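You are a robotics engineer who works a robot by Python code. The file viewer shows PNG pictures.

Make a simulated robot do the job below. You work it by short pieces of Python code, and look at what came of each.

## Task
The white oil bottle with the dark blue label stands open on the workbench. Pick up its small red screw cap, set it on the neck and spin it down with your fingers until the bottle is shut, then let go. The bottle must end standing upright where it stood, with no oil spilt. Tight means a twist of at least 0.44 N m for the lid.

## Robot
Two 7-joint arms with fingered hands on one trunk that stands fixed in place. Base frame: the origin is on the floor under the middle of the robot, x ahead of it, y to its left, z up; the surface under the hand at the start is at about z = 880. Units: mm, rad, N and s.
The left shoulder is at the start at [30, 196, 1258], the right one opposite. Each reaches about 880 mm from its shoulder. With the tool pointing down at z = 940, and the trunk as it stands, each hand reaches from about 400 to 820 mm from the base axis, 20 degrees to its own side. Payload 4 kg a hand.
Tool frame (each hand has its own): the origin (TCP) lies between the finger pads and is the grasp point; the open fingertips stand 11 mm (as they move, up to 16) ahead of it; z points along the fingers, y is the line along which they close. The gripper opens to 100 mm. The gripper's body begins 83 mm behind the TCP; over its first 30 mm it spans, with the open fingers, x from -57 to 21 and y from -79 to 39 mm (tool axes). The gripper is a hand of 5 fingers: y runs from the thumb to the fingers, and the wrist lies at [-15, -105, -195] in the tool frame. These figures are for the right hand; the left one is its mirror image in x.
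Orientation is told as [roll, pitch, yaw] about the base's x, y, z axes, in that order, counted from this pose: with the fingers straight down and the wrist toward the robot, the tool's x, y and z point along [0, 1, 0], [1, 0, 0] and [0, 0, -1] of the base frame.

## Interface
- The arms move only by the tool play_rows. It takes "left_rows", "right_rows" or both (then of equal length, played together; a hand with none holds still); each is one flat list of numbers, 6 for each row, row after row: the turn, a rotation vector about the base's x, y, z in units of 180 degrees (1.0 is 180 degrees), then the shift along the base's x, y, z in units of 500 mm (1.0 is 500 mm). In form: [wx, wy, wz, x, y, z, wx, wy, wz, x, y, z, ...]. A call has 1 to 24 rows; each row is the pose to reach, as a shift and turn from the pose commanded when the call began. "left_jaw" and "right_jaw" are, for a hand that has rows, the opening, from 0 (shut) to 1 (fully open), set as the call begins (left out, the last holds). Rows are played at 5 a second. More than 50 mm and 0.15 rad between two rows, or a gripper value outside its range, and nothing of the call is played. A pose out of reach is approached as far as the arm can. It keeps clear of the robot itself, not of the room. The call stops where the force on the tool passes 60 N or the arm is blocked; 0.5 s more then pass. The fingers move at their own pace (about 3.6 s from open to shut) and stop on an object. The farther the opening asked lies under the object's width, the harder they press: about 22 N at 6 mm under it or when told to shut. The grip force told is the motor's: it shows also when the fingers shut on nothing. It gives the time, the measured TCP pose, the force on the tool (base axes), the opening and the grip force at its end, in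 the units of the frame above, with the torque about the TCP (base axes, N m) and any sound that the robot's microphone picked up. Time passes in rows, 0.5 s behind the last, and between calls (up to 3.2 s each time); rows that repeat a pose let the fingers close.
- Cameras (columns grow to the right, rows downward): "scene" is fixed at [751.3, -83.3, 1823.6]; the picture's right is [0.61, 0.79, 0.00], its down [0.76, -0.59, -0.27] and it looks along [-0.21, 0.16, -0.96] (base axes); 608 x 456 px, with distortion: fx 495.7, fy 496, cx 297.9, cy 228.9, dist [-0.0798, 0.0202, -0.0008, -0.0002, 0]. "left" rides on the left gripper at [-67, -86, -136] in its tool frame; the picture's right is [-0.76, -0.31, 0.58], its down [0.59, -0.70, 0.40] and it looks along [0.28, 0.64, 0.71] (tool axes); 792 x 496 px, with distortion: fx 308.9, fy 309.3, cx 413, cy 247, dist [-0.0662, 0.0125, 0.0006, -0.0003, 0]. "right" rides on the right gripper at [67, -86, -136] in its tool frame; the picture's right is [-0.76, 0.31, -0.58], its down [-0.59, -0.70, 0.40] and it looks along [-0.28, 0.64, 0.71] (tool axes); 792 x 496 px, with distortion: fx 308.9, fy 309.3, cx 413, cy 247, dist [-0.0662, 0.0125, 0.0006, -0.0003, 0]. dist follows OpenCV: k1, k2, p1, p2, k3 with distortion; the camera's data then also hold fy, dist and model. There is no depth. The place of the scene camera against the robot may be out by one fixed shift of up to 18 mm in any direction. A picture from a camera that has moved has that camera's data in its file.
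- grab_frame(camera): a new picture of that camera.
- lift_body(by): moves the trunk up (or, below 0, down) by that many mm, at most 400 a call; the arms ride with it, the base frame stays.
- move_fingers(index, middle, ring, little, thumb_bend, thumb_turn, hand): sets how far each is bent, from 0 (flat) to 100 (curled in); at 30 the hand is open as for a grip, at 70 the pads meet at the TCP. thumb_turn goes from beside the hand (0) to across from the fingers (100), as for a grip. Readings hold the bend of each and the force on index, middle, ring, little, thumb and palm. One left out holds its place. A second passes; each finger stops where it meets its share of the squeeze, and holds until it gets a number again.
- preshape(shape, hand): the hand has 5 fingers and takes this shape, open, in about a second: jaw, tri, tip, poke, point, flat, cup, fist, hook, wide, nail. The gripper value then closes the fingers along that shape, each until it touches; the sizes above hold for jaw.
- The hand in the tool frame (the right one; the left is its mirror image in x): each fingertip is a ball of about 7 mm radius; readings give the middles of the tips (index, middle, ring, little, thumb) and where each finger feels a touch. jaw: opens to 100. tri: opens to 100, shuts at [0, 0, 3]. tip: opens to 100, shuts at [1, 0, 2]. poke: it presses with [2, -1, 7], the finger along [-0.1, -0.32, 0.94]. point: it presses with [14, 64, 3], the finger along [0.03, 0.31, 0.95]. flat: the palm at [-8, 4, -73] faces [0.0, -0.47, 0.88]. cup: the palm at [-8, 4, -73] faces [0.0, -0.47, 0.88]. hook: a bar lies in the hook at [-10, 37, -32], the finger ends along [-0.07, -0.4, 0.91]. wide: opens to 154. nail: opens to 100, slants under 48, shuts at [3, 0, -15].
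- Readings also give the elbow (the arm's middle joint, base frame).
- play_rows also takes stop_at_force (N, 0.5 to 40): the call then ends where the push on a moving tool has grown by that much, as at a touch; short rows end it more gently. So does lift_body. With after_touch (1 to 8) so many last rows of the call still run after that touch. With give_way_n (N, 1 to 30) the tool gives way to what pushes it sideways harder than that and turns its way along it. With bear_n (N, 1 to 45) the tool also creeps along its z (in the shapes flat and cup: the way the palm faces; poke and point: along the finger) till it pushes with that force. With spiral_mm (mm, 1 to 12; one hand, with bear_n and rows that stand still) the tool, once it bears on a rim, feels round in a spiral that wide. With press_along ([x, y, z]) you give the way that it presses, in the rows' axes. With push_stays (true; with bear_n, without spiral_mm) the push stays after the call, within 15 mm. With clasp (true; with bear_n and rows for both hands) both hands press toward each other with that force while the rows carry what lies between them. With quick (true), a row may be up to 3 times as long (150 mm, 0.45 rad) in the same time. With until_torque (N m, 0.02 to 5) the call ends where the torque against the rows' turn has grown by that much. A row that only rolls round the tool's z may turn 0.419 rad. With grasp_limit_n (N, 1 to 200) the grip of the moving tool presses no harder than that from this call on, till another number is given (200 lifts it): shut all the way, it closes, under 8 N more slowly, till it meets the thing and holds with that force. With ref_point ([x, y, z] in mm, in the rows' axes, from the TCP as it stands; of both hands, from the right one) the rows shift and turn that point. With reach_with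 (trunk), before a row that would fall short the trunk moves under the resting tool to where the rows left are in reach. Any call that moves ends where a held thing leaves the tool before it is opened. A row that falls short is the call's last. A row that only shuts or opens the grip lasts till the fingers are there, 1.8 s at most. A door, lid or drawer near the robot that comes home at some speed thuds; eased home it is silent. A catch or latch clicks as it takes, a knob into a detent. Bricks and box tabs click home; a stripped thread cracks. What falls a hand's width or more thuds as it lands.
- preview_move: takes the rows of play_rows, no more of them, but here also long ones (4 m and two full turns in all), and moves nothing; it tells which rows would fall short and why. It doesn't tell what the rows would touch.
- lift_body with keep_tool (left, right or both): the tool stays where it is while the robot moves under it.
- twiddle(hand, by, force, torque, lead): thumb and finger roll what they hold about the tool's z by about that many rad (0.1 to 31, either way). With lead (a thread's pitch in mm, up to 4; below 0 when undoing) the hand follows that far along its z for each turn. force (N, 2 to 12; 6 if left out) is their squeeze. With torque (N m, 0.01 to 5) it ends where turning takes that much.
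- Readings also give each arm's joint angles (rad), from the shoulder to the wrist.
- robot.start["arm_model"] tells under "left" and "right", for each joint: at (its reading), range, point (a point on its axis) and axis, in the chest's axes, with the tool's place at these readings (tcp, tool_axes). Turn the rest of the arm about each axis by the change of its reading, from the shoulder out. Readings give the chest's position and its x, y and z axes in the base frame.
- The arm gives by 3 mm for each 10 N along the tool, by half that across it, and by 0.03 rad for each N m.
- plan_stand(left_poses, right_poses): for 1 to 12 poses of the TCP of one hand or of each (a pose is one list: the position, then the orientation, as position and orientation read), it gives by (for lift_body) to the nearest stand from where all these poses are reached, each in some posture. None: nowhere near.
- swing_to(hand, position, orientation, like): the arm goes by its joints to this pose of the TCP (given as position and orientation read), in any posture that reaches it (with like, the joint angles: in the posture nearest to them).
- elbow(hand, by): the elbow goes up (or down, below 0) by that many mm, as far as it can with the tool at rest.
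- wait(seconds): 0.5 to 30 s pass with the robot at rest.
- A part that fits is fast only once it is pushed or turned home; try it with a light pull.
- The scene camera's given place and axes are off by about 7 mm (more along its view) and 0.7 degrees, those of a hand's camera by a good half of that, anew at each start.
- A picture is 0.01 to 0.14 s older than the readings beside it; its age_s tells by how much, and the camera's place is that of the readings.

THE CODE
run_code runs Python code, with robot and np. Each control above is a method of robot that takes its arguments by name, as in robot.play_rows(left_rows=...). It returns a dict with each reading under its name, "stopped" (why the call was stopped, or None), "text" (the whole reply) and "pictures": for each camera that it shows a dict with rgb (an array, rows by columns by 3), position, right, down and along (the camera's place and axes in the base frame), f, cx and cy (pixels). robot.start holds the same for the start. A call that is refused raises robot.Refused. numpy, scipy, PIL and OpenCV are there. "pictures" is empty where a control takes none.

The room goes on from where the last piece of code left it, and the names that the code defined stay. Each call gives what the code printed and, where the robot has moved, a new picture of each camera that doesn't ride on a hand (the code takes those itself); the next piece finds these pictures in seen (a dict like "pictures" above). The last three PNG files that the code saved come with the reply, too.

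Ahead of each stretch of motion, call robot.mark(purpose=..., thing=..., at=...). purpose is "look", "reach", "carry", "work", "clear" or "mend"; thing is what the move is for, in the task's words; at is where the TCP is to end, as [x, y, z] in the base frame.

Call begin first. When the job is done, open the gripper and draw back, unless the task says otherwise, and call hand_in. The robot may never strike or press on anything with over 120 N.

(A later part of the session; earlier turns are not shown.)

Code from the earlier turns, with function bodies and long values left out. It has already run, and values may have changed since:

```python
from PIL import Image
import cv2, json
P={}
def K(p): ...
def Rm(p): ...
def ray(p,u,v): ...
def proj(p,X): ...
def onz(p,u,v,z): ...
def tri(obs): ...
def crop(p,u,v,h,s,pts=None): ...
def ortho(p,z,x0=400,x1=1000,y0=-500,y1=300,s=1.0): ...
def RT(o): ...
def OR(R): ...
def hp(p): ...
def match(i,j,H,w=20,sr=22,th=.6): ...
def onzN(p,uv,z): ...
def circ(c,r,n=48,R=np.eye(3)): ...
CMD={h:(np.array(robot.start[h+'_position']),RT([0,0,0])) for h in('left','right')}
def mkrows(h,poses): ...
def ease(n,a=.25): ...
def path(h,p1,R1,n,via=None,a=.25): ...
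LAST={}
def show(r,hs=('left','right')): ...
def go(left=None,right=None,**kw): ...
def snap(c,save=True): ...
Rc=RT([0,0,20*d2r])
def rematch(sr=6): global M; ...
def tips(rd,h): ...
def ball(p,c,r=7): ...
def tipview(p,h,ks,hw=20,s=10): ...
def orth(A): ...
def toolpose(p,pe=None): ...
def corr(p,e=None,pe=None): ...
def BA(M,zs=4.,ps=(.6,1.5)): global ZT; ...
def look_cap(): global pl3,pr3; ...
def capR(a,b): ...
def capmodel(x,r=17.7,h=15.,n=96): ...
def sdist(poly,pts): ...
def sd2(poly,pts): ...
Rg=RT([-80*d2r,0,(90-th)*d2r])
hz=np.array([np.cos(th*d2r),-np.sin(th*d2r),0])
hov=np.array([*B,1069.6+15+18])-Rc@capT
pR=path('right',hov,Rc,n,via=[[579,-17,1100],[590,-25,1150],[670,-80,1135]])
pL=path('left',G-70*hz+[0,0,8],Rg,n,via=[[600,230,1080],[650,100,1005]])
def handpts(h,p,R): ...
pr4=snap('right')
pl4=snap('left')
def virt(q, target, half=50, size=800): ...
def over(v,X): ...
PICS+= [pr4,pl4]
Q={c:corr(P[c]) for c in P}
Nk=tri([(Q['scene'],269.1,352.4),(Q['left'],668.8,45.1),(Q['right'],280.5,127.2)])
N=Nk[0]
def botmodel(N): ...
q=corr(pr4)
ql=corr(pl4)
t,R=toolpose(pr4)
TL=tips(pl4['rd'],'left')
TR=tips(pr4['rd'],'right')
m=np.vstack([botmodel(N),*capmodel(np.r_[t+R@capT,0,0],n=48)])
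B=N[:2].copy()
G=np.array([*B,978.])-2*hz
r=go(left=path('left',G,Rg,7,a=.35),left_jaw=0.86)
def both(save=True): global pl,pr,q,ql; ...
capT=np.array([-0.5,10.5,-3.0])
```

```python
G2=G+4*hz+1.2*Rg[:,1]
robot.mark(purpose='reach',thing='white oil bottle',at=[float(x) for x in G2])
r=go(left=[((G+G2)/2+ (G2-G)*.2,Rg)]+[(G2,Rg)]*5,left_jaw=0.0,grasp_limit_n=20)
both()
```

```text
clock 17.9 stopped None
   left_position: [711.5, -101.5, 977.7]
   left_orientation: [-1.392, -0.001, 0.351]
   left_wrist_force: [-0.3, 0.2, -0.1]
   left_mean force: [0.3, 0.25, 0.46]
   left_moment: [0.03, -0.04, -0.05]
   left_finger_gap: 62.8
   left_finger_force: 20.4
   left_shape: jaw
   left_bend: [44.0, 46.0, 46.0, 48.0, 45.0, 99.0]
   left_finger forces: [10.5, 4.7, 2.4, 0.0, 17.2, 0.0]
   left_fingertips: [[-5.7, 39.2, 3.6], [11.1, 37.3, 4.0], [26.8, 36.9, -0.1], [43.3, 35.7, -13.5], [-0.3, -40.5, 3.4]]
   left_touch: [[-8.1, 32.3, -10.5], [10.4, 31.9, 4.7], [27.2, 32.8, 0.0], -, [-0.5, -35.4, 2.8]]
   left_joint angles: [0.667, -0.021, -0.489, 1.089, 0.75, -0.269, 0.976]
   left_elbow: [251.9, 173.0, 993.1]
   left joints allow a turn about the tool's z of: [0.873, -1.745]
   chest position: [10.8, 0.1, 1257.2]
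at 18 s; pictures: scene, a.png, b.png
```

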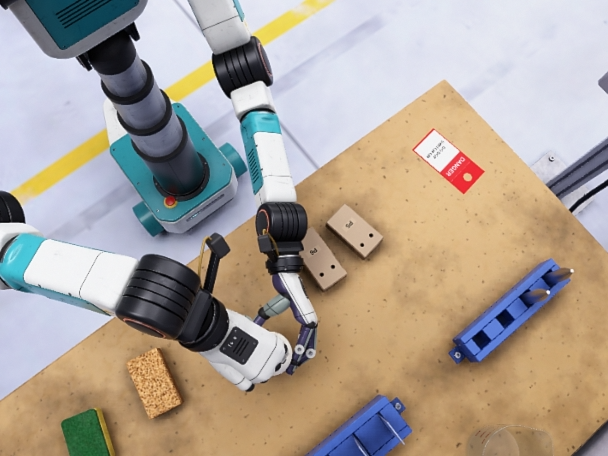

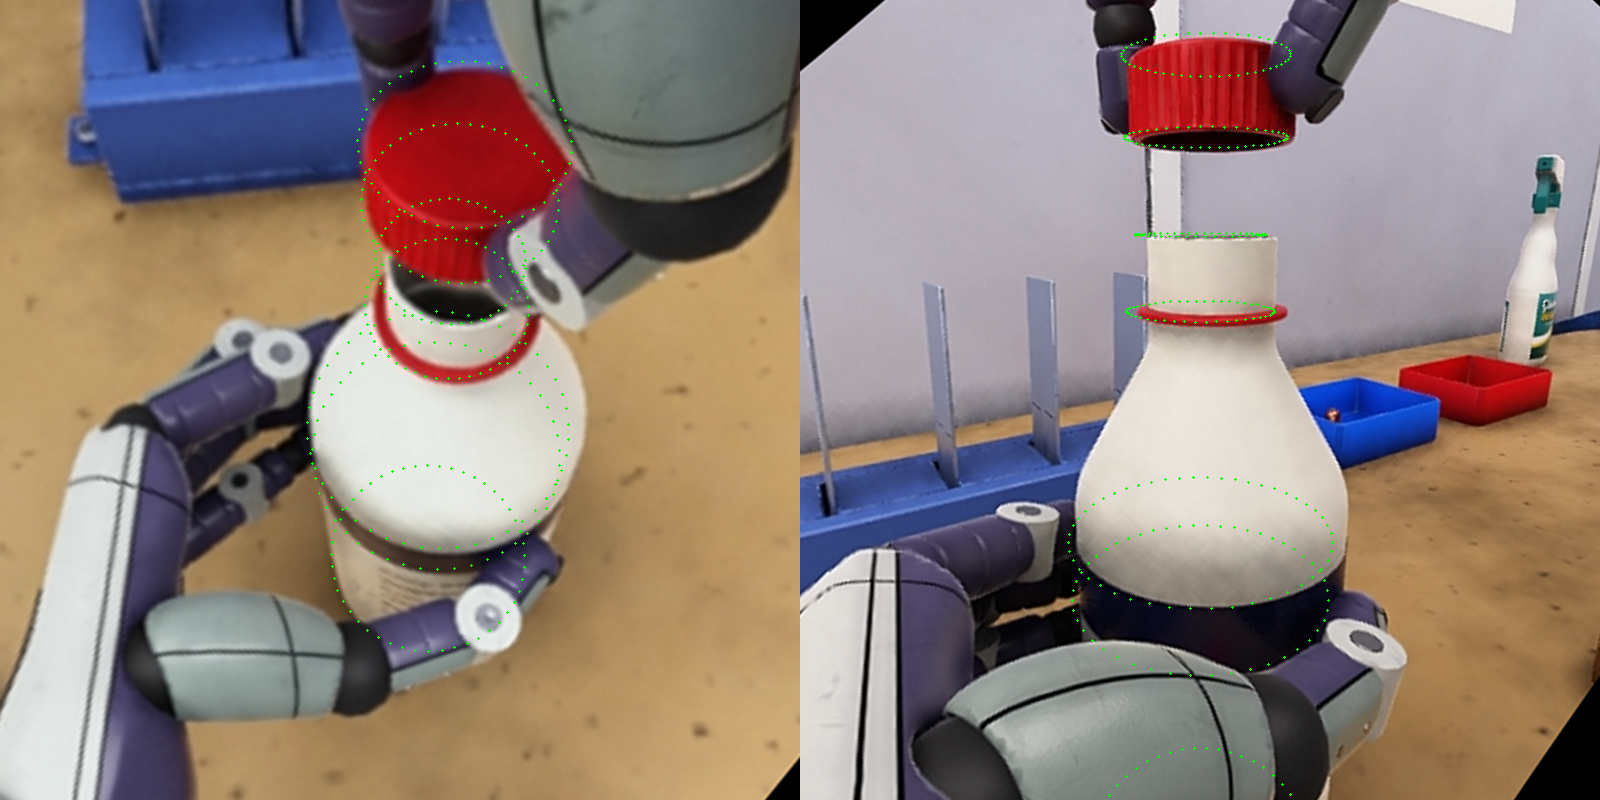

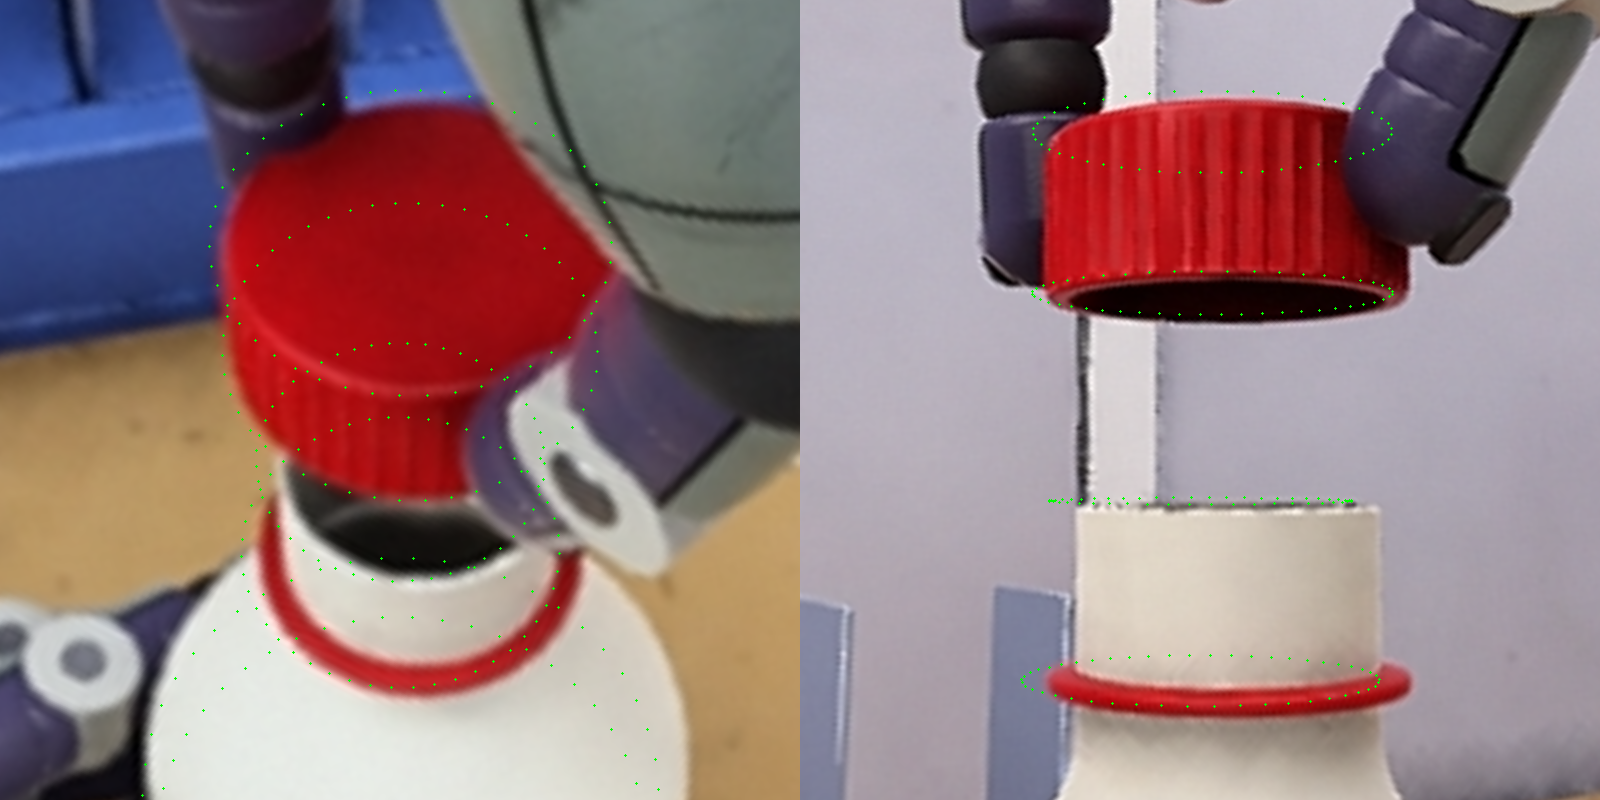

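```python
p=CMD['right'][0]+[0.2,0,-18.3]
robot.mark(purpose='carry',thing='small red screw cap',at=[float(p[0]),float(p[1]),float(p[2]-9)])
r=go(right=path('right',p,Rc,4,a=.4))
N=np.array([709.2,-100.6,1068.6])
both()
```

```text
clock 19.2 stopped None
   right_position: [700.6, -101.8, 1083.5]
   right_orientation: [0.001, 0.003, 0.353]
   right_wrist_force: [-0.2, 0.1, 0.1]
   right_moment: [0.03, 0.0, 0.02]
   right_finger_gap: 35.8
   right_finger_force: 13.6
   right_shape: tip
   right_bend: [48.0, 100.0, 100.0, 100.0, 66.0, 100.0]
   right_finger forces: [10.9, 0.0, 0.0, 0.1, 11.0, 0.1]
   right_fingertips: [[0.4, 32.5, 4.2], [-7.5, -15.1, -49.1], [-22.1, -19.0, -55.1], [-32.5, -16.9, -63.1], [-0.6, -12.1, 2.2]]
   right_touch: [[0.9, 27.9, 0.4], -, -, -, [0.0, -6.3, 1.6]]
   right_joint angles: [1.347, 0.421, -1.009, 1.199, 0.988, -1.272, 0.291]
   right_elbow: [346.8, -312.0, 1190.5]
   right joints allow a turn about the tool's z of: [1.571, -0.873]
   chest position: [10.8, 0.1, 1257.2]
at 19 s; pictures: scene, a.png, b.png
```

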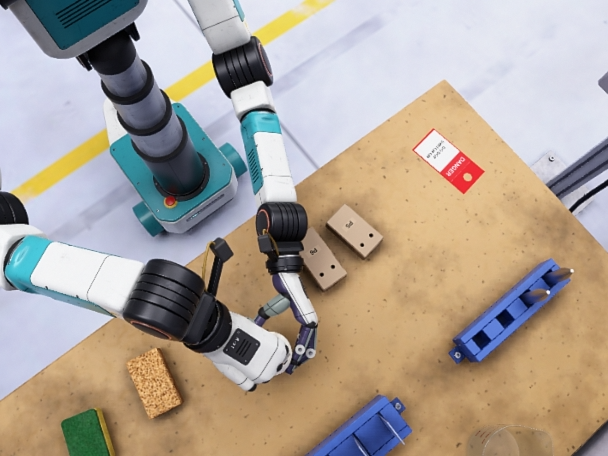

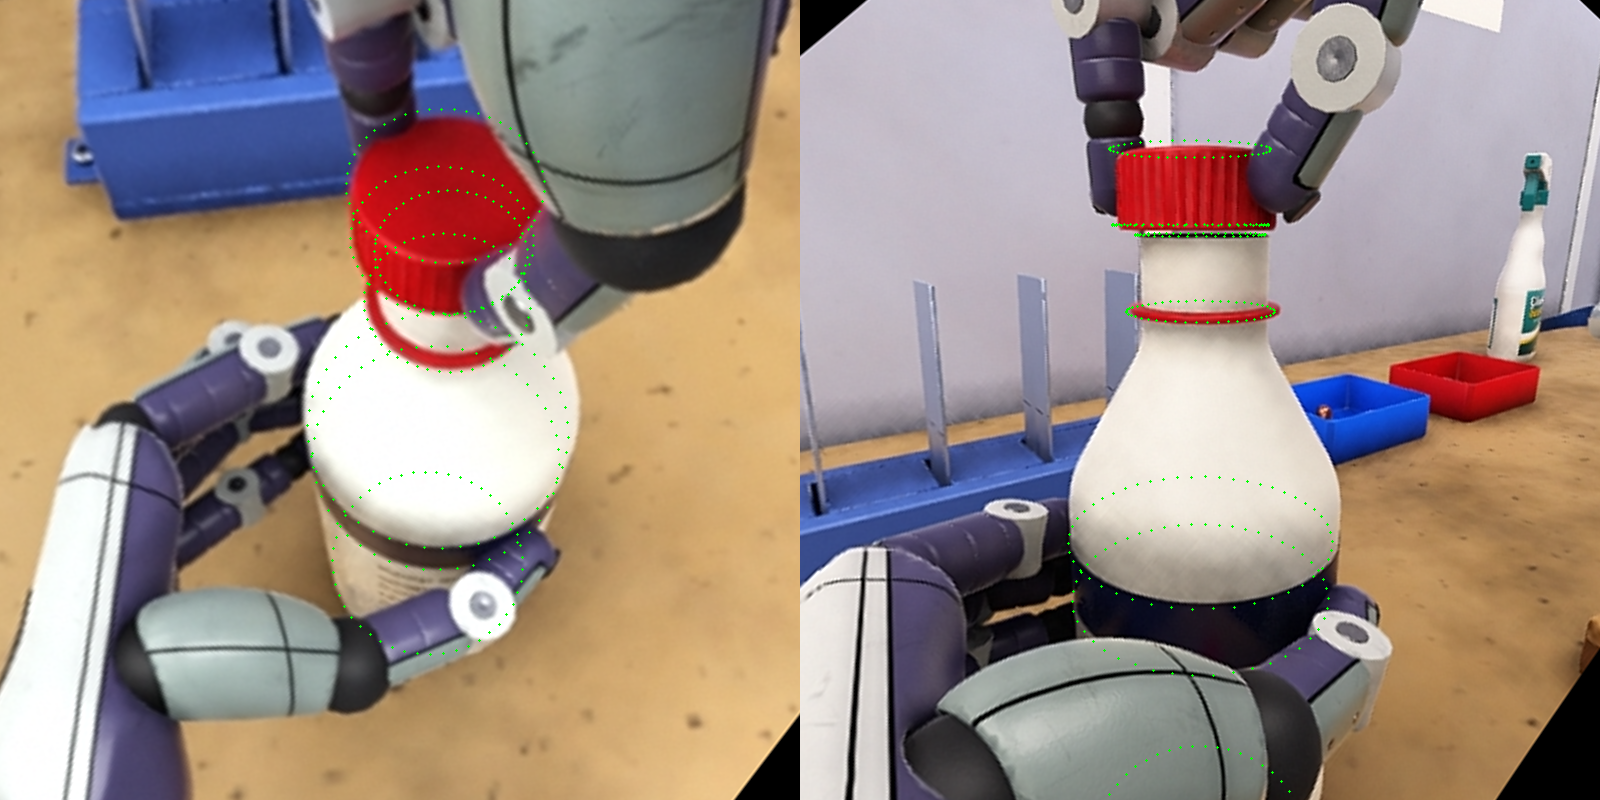

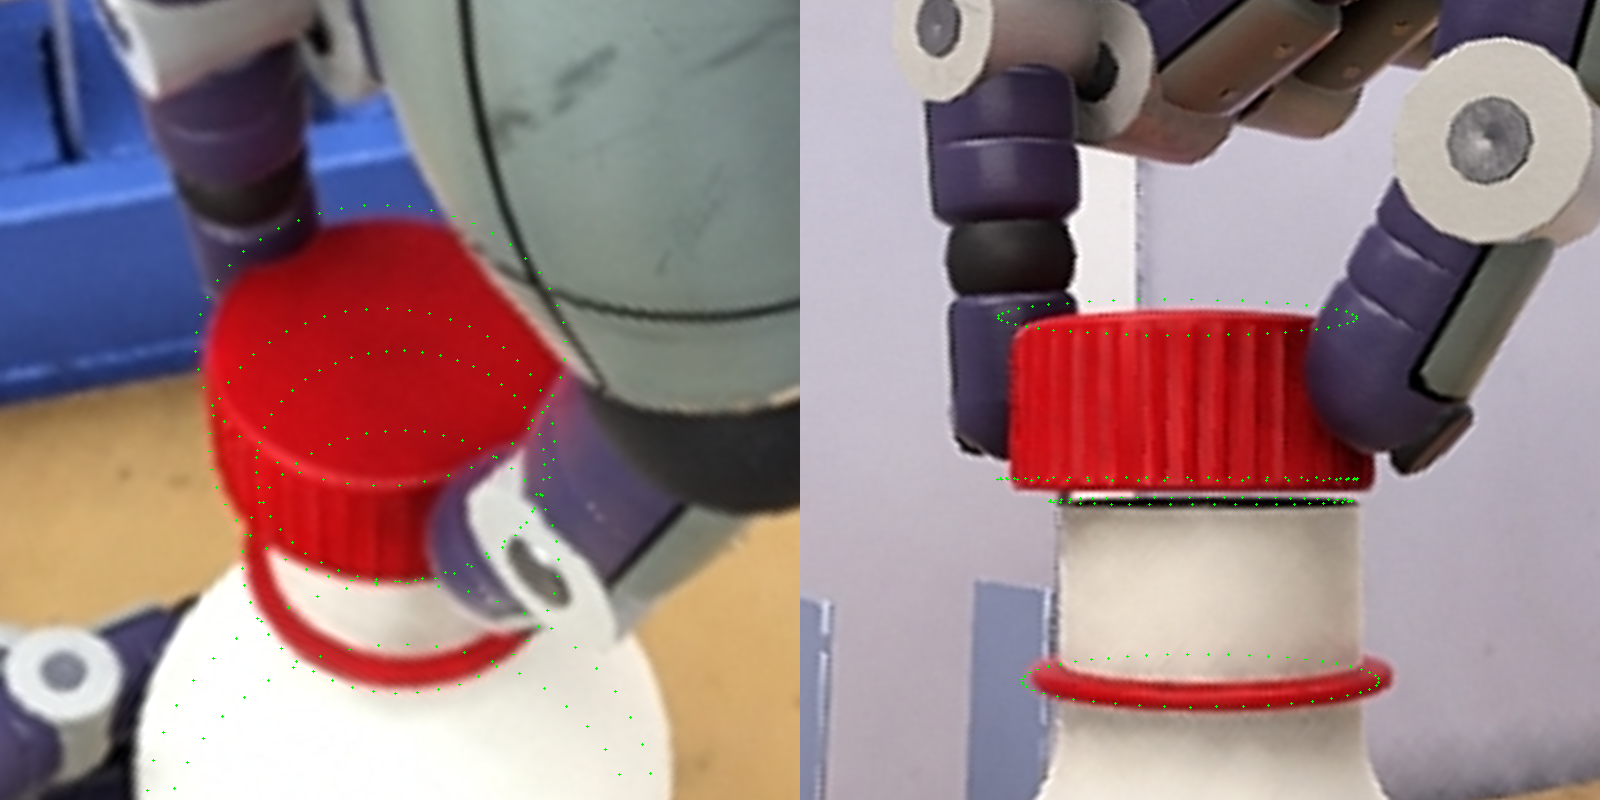

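```python
t,R=toolpose(pr); cb=t+R@capT-[0,0,16]; rg=N-[0,0,17.5]
v1=virt(q,N+[0,0,10],40); v2=virt(ql,N+[0,0,10],40)
c3=tri([(v1,*(proj(v1,cb)[0]+[6,5])),(v2,*(proj(v2,cb)[0]+[14.5,11]))]); n3=tri([(v1,*(proj(v1,rg)[0]+[3,1])),(v2,*(proj(v2,rg)[0]+[11,2]))])
print(c3,n3,n3[0]-c3[0])
```

```text
(array([ 710.57, -100.  , 1069.79]), [array([0.2, 0.4, 0.1]), array([-0.2, -0.4, -0.1])]) (array([ 708.77, -101.18, 1051.01]), [array([0.2, 0.3, 0.1]), array([-0.2, -0.3, -0.1])]) [ -1.81  -1.18 -18.78]
at 19 s; pictures: none, as the robot has not moved
```

```python
p0=CMD['right'][0]; d=np.array([-1.8,-1.1,0])
ps=[(p0+d+[0,0,-z],Rc) for z in [0.2]+list(np.arange(1,14)*1.25)]
robot.mark(purpose='carry',thing='small red screw cap',at=[float(x) for x in p0+d-[0,0,11]])
r=go(right=ps,stop_at_force=3)
both()
```

```text
clock 21.1 stopped stopped in row 7 (right hand): the force on the tool changed by as much as was asked; the commanded pose now lies on the row's line, as far along as the tool got
   right_position: [698.9, -103.9, 1080.9]
   right_orientation: [0.001, 0.001, 0.353]
   right_wrist_force: [0.7, -0.5, 0.9]
   right_moment: [0.02, -0.04, -0.04]
   right_finger_gap: 35.7
   right_finger_force: 14.1
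   right_shape: tip
   right_bend: [48.0, 100.0, 100.0, 100.0, 66.0, 100.0]
   right_finger forces: [11.1, 0.1, 0.0, 0.0, 11.1, 0.0]
   right_fingertips: [[0.4, 32.5, 4.2], [-7.5, -15.1, -49.1], [-22.1, -19.0, -55.1], [-32.5, -16.9, -63.1], [-0.6, -12.1, 2.2]]
   right_touch: [[1.2, 27.9, -0.6], -, -, -, [0.0, -7.1, 1.8]]
   right_joint angles: [1.339, 0.431, -1.007, 1.22, 0.984, -1.272, 0.3]
   right_elbow: [344.0, -312.9, 1189.1]
   right joints allow a turn about the tool's z of: [1.571, -0.873]
   chest position: [10.6, 0.0, 1257.2]
   stopped in row 7 (right hand): the force on the tool changed by as much as was asked; the commanded pose now lies on the row's line, as far along as the tool got
at 21 s; pictures: scene, a.png, b.png
```

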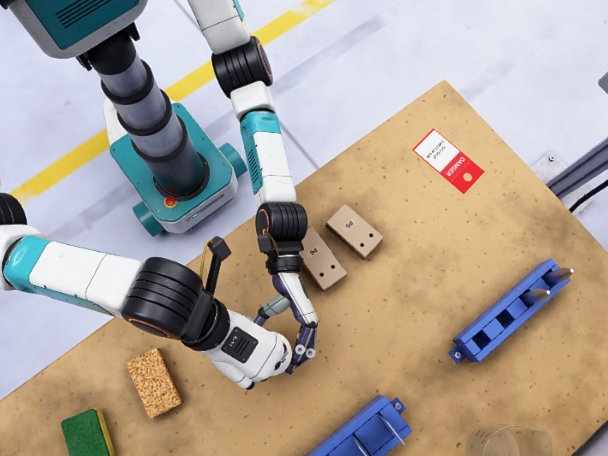

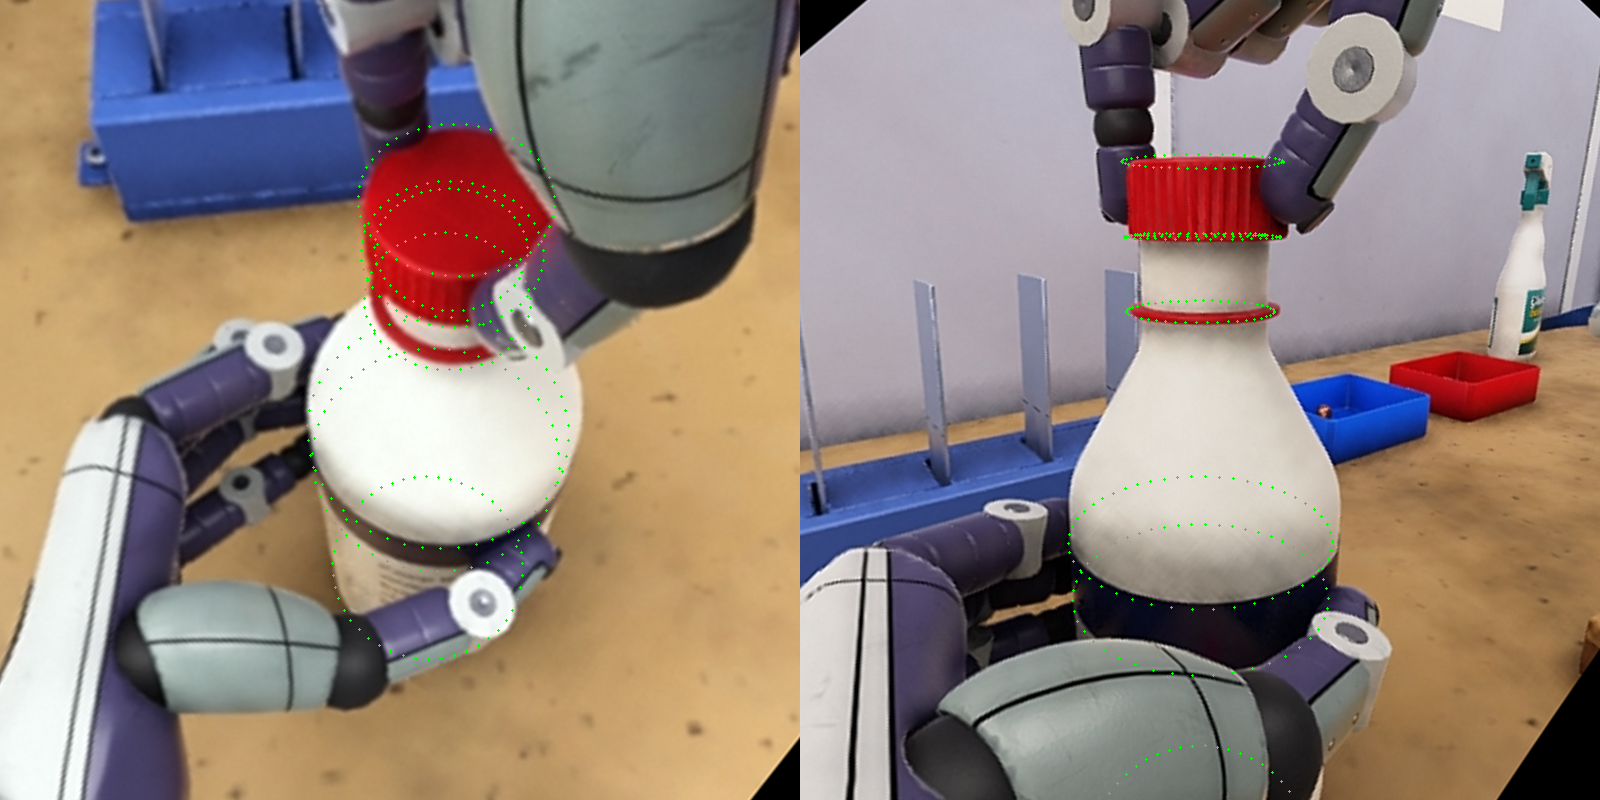

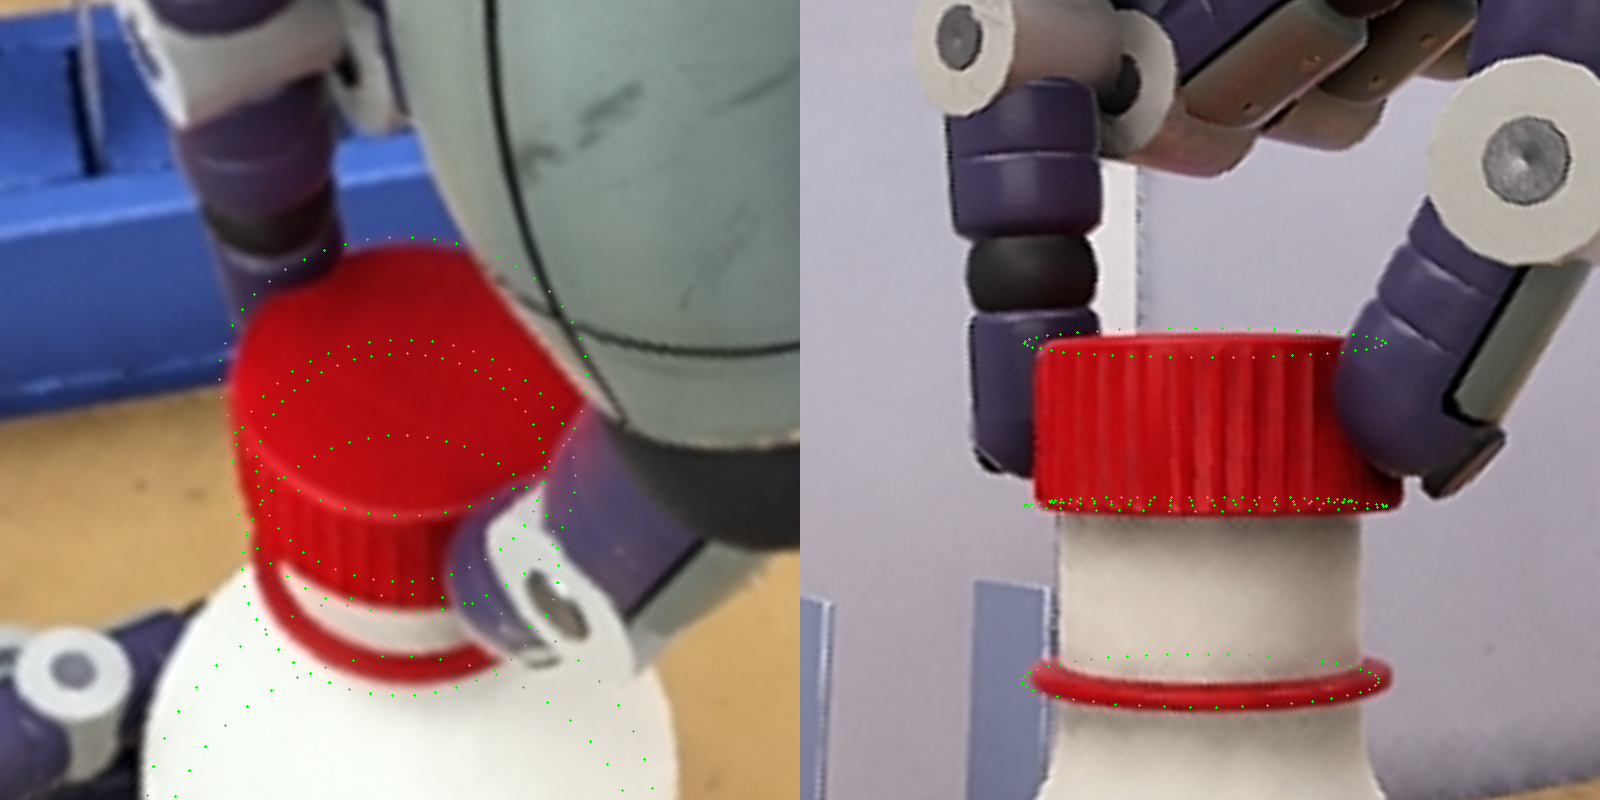

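```python
def report(d1c,d2c,d1n,d2n):
    t,R=toolpose(pr); cb=t+R@capT-[0,0,16]; rg=N-[0,0,17.5]
    v1=virt(q,N+[0,0,10],40); v2=virt(ql,N+[0,0,10],40)
    c3=tri([(v1,*(proj(v1,cb)[0]+d1c)),(v2,*(proj(v2,cb)[0]+d2c))]); n3=tri([(v1,*(proj(v1,rg)[0]+d1n)),(v2,*(proj(v2,rg)[0]+d2n))])
    print(c3,n3,n3[0]-c3[0]); return c3[0],n3[0]
cb,rg=report([7,2],[13,7],[7,-3],[11,2])
print({k:v for k,v in LAST['r'].items() if k.startswith('left') })
def avg(c,n=6):
    ps=[snap(c,False) for _ in range(n)]; p=ps[0]; p['rgb']=np.mean([x['rgb'] for x in ps],0).round().astype('u1'); return p
pr=avg('right'); pl=avg('left'); q=corr(pr); ql=corr(pl)
v1=virt(q,N-[0,0,2],28); v2=virt(ql,N-[0,0,2],28)
m=np.vstack([circ(cb,18.1,72),circ(rg,17.7,72)])
Image.fromarray(np.hstack([over(v1,m),over(v2,m)])).save('b.png')
```

```text
(array([ 708.43, -101.81, 1067.56]), [array([0.2, 0.3, 0.1]), array([-0.2, -0.3, -0.1])]) (array([ 709.35, -101.69, 1050.88]), [array([0.2, 0.2, 0.1]), array([-0.2, -0.2, -0.1])]) [  0.92   0.12 -16.69]
{'left_position': [711.4, -101.4, 977.7], 'left_orientation': [-1.392, -0.001, 0.351], 'left_wrist_force': [-0.2, -0.1, 1.3], 'left_moment': [0.02, -0.01, 0.01], 'left_finger_gap': 58.6, 'left_finger_force': 20.1, 'left_shape': 'jaw', 'left_bend': [45.0, 46.0, 47.0, 50.0, 46.0, 99.0], 'left_finger forces': [11.5, 5.9, 3.3, 0.0, 21.0, 0.0], 'left_fingertips': [[-6.6, 38.1, 3.3], [11.1, 37.3, 4.0], [28.5, 37.0, -0.4], [42.7, 33.3, -13.3], [-0.2, -39.9, 4.1]], 'left_touch': [[-6.8, 31.4, -11.5], [11.1, 31.8, 4.4], [28.0, 31.8, 0.4], None, [0.4, -35.1, 3.6]], 'left_joint angles': [0.667, -0.023, -0.485, 1.089, 0.747, -0.271, 0.977], 'left_elbow': [252.1, 176.7, 997.4]}
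at 21 s; pictures: b.png
```

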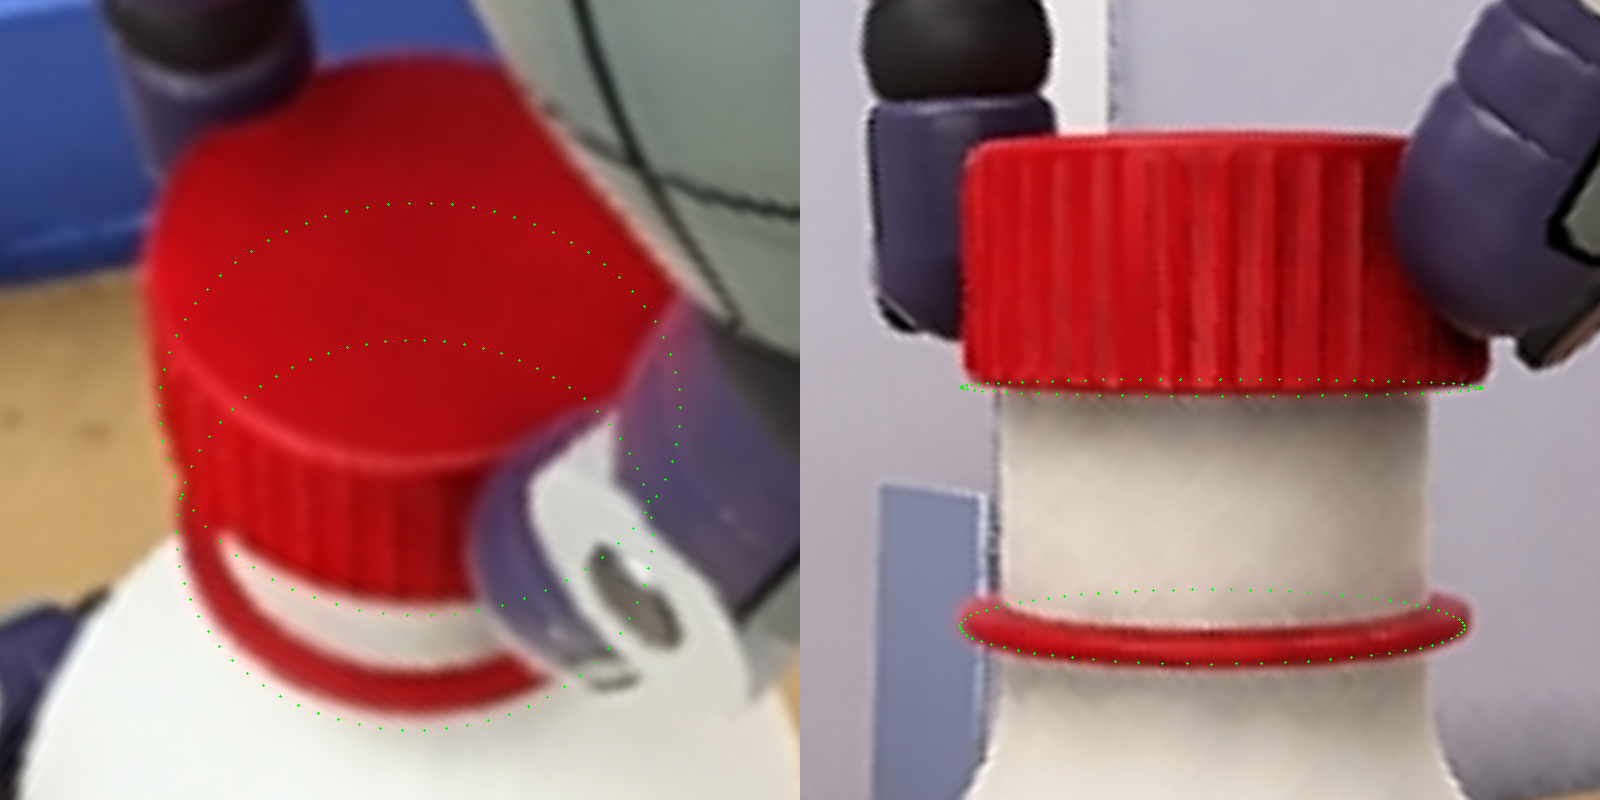

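```python
CMD['right']=(np.array([698.9,-103.6,1080.0]),Rc)
p0=CMD['right'][0]; d=np.array([0.95,0.45,0])
ps=[(p0+d*s,Rc) for s in [.5,1,1,1,1,1,1,1]]
r=go(right=ps,bear_n=3)
both()
```

```text
clock 22.8 stopped None
   right_position: [698.5, -102.9, 1080.1]
   right_orientation: [0.002, 0.0, 0.352]
   right_wrist_force: [-0.7, 0.2, 3.1]
   right_mean force: [-0.52, -0.44, 2.56]
   right_moment: [0.01, -0.03, 0.01]
   right_finger_gap: 35.7
   right_finger_force: 14.6
   right_shape: tip
   right_bend: [49.0, 100.0, 100.0, 100.0, 66.0, 100.0]
   right_finger forces: [10.9, 0.0, 0.1, 0.1, 11.7, 0.1]
   right_fingertips: [[0.4, 32.5, 4.2], [-7.5, -15.1, -49.1], [-22.1, -19.0, -55.1], [-32.5, -16.9, -63.1], [-0.4, -12.8, 2.6]]
   right_touch: [[0.5, 27.2, -0.6], -, -, -, [-0.2, -6.3, 1.6]]
   right_joint angles: [1.337, 0.431, -1.007, 1.218, 0.983, -1.269, 0.298]
   right_elbow: [348.2, -315.8, 1186.5]
   right joints allow a turn about the tool's z of: [1.571, -0.873]
   chest position: [10.5, 0.1, 1257.2]
at 23 s; pictures: scene, a.png, b.png
```

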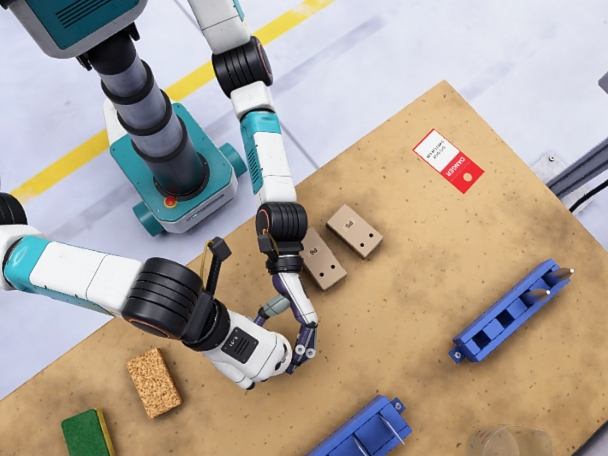

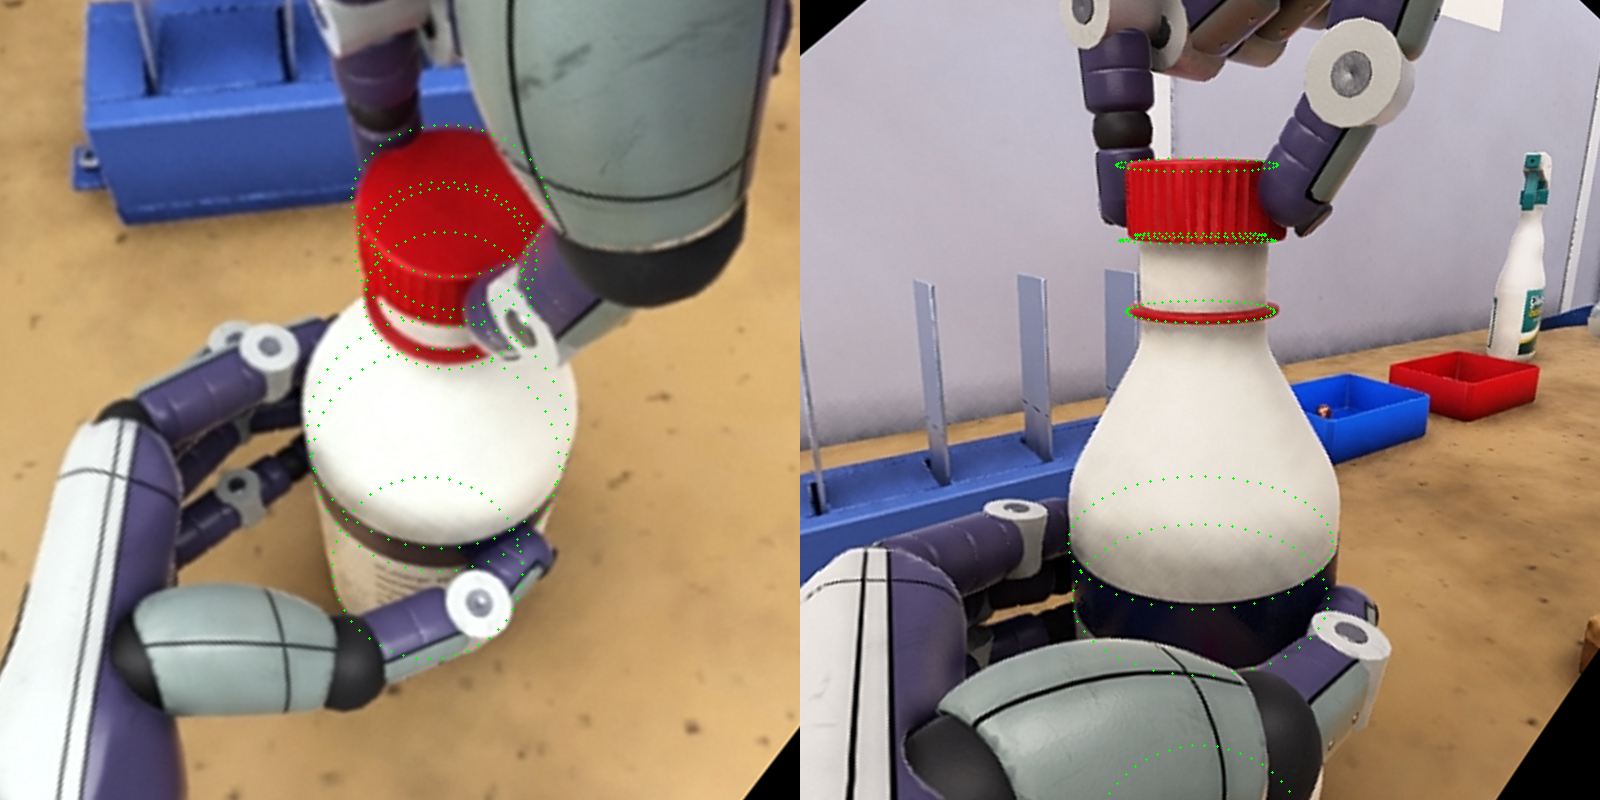

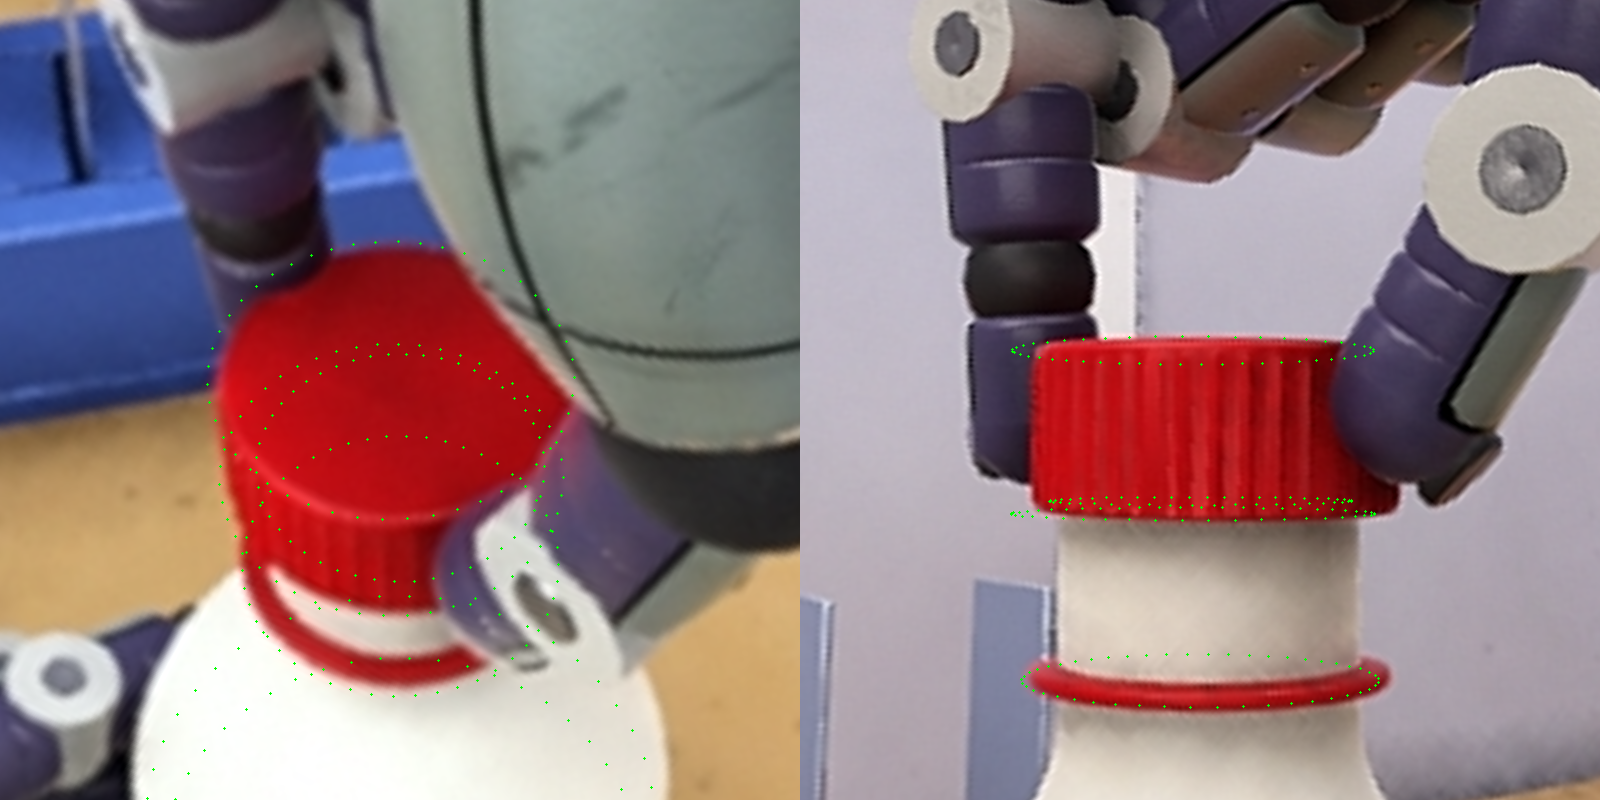

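```python
CMD['right']=(np.array([699.5,-103.2,1079.0]),Rc)
p0=CMD['right'][0]; d=np.array([1.6,-0.2,0])
ps=[(p0+d*s,Rc) for s in [.4,.8,1,1,1,1,1]]
r=go(right=ps,bear_n=2)
def close_view(h=28):
    global pr,pl,q,ql,v1,v2
    pr=avg('right',3); pl=avg('left',3); q=corr(pr); ql=corr(pl)
    v1=virt(q,N-[0,0,2],h); v2=virt(ql,N-[0,0,2],h)
    Image.fromarray(np.hstack([v1['rgb'],v2['rgb']])).save('b.png')
close_view(); print(r['left_wrist_force'],r.get('left_mean force'))
```

```text
clock 24.5 stopped None
   right_position: [701.4, -102.6, 1077.3]
   right_orientation: [0.001, 0.003, 0.352]
   right_wrist_force: [0.6, 0.8, 0.4]
   right_mean force: [0.03, 0.0, -0.21]
   right_moment: [0.04, -0.03, -0.03]
   right_finger_gap: 35.7
   right_finger_force: 13.9
   right_shape: tip
   right_bend: [49.0, 100.0, 100.0, 100.0, 66.0, 100.0]
   right_finger forces: [11.2, 0.0, 0.0, 0.0, 11.4, 0.0]
   right_fingertips: [[0.4, 32.5, 4.2], [-7.5, -15.1, -49.1], [-22.1, -19.0, -55.1], [-32.5, -16.9, -63.1], [-0.4, -12.8, 2.6]]
   right_touch: [[0.6, 27.9, -0.5], -, -, -, [0.1, -7.2, 1.9]]
   right_joint angles: [1.335, 0.426, -1.009, 1.208, 0.983, -1.265, 0.293]
   right_elbow: [343.2, -313.8, 1185.9]
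   right joints allow a turn about the tool's z of: [1.571, -0.873]
   chest position: [10.7, 0.0, 1257.2]
[-0.5, -0.1, -0.1] [-0.19, 0.16, 0.21]
at 25 s; pictures: scene, b.png
```

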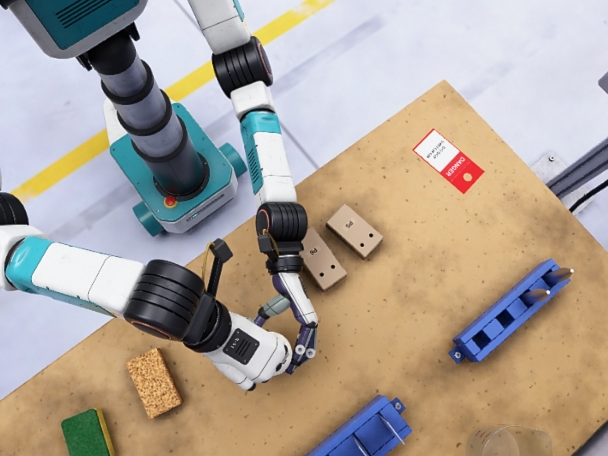

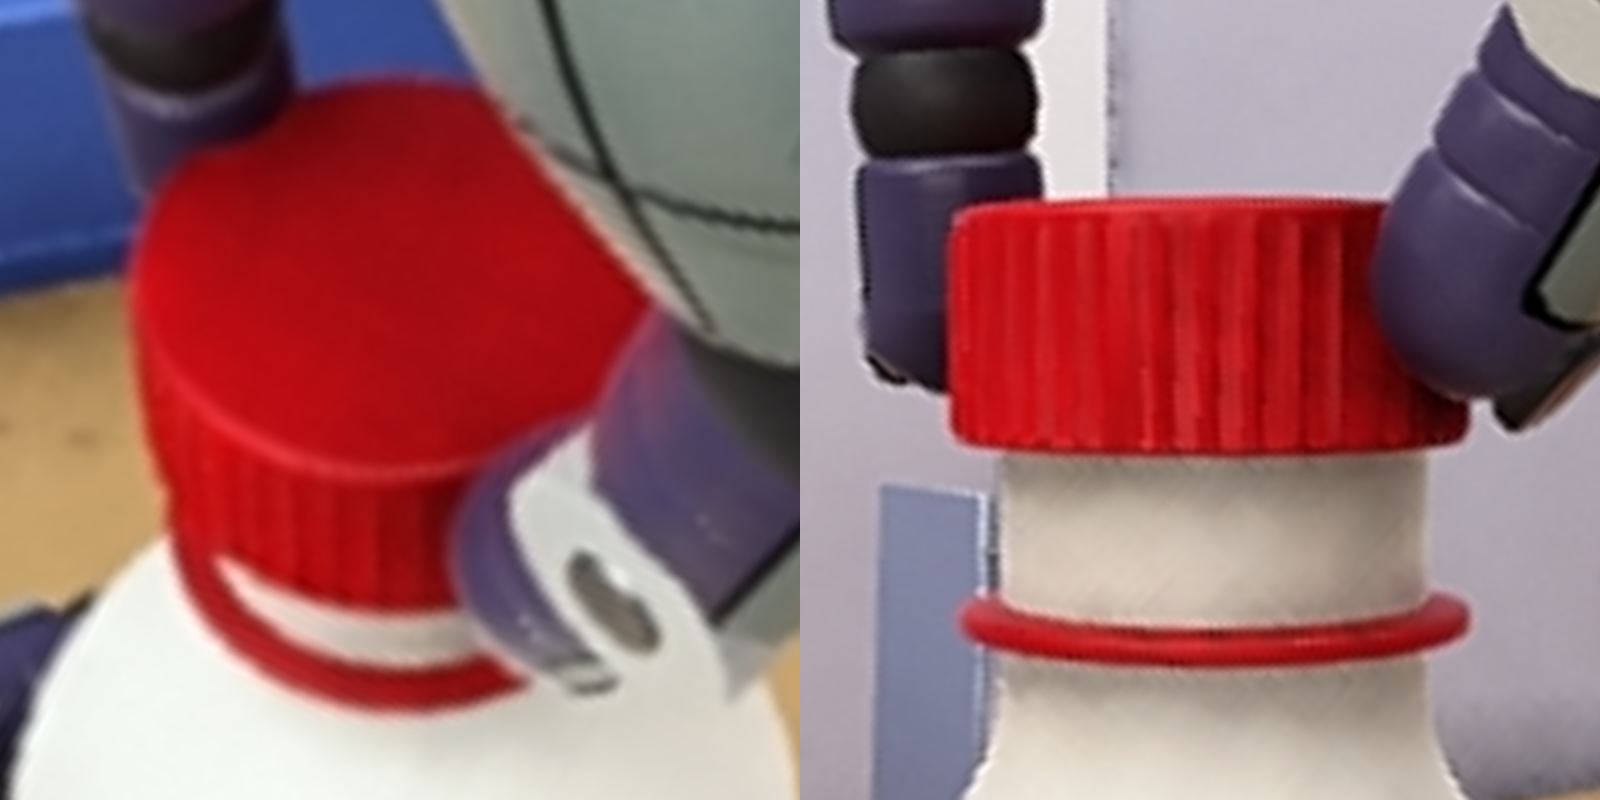

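```python
CMD['right']=(np.array([701.1,-103.0,1076.0]),Rc)
p0=CMD['right'][0]
robot.mark(purpose='carry',thing='small red screw cap',at=[701.,-103.,1071.])
r=go(right=[(p0+[0,0,-1.2*k],Rc) for k in range(1,11)],stop_at_force=3)
close_view()
```

```text
clock 26.8 stopped stopped in row 9 (right hand): the force on the tool changed by as much as was asked; the commanded pose now lies on the row's line, as far along as the tool got
   right_position: [700.6, -102.9, 1070.9]
   right_orientation: [0.001, 0.001, 0.352]
   right_wrist_force: [0.2, -1.5, 1.1]
   right_moment: [0.0, -0.02, -0.01]
   right_finger_gap: 35.7
   right_finger_force: 14.2
   right_shape: tip
   right_bend: [48.0, 100.0, 100.0, 100.0, 66.0, 100.0]
   right_finger forces: [11.2, 0.0, 0.1, 0.1, 11.1, 0.1]
   right_fingertips: [[0.4, 32.5, 4.2], [-7.5, -15.1, -49.1], [-22.1, -19.0, -55.1], [-32.5, -16.9, -63.1], [0.1, -12.0, 2.5]]
   right_touch: [[-0.4, 28.3, -0.6], -, -, -, [0.4, -6.1, 2.5]]
   right_joint angles: [1.325, 0.426, -1.009, 1.206, 0.976, -1.257, 0.293]
   right_elbow: [343.8, -316.0, 1186.0]
   right joints allow a turn about the tool's z of: [1.571, -0.873]
   chest position: [10.5, 0.0, 1257.2]
   stopped in row 9 (right hand): the force on the tool changed by as much as was asked; the commanded pose now lies on the row's line, as far along as the tool got
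at 27 s; pictures: scene, b.png
```

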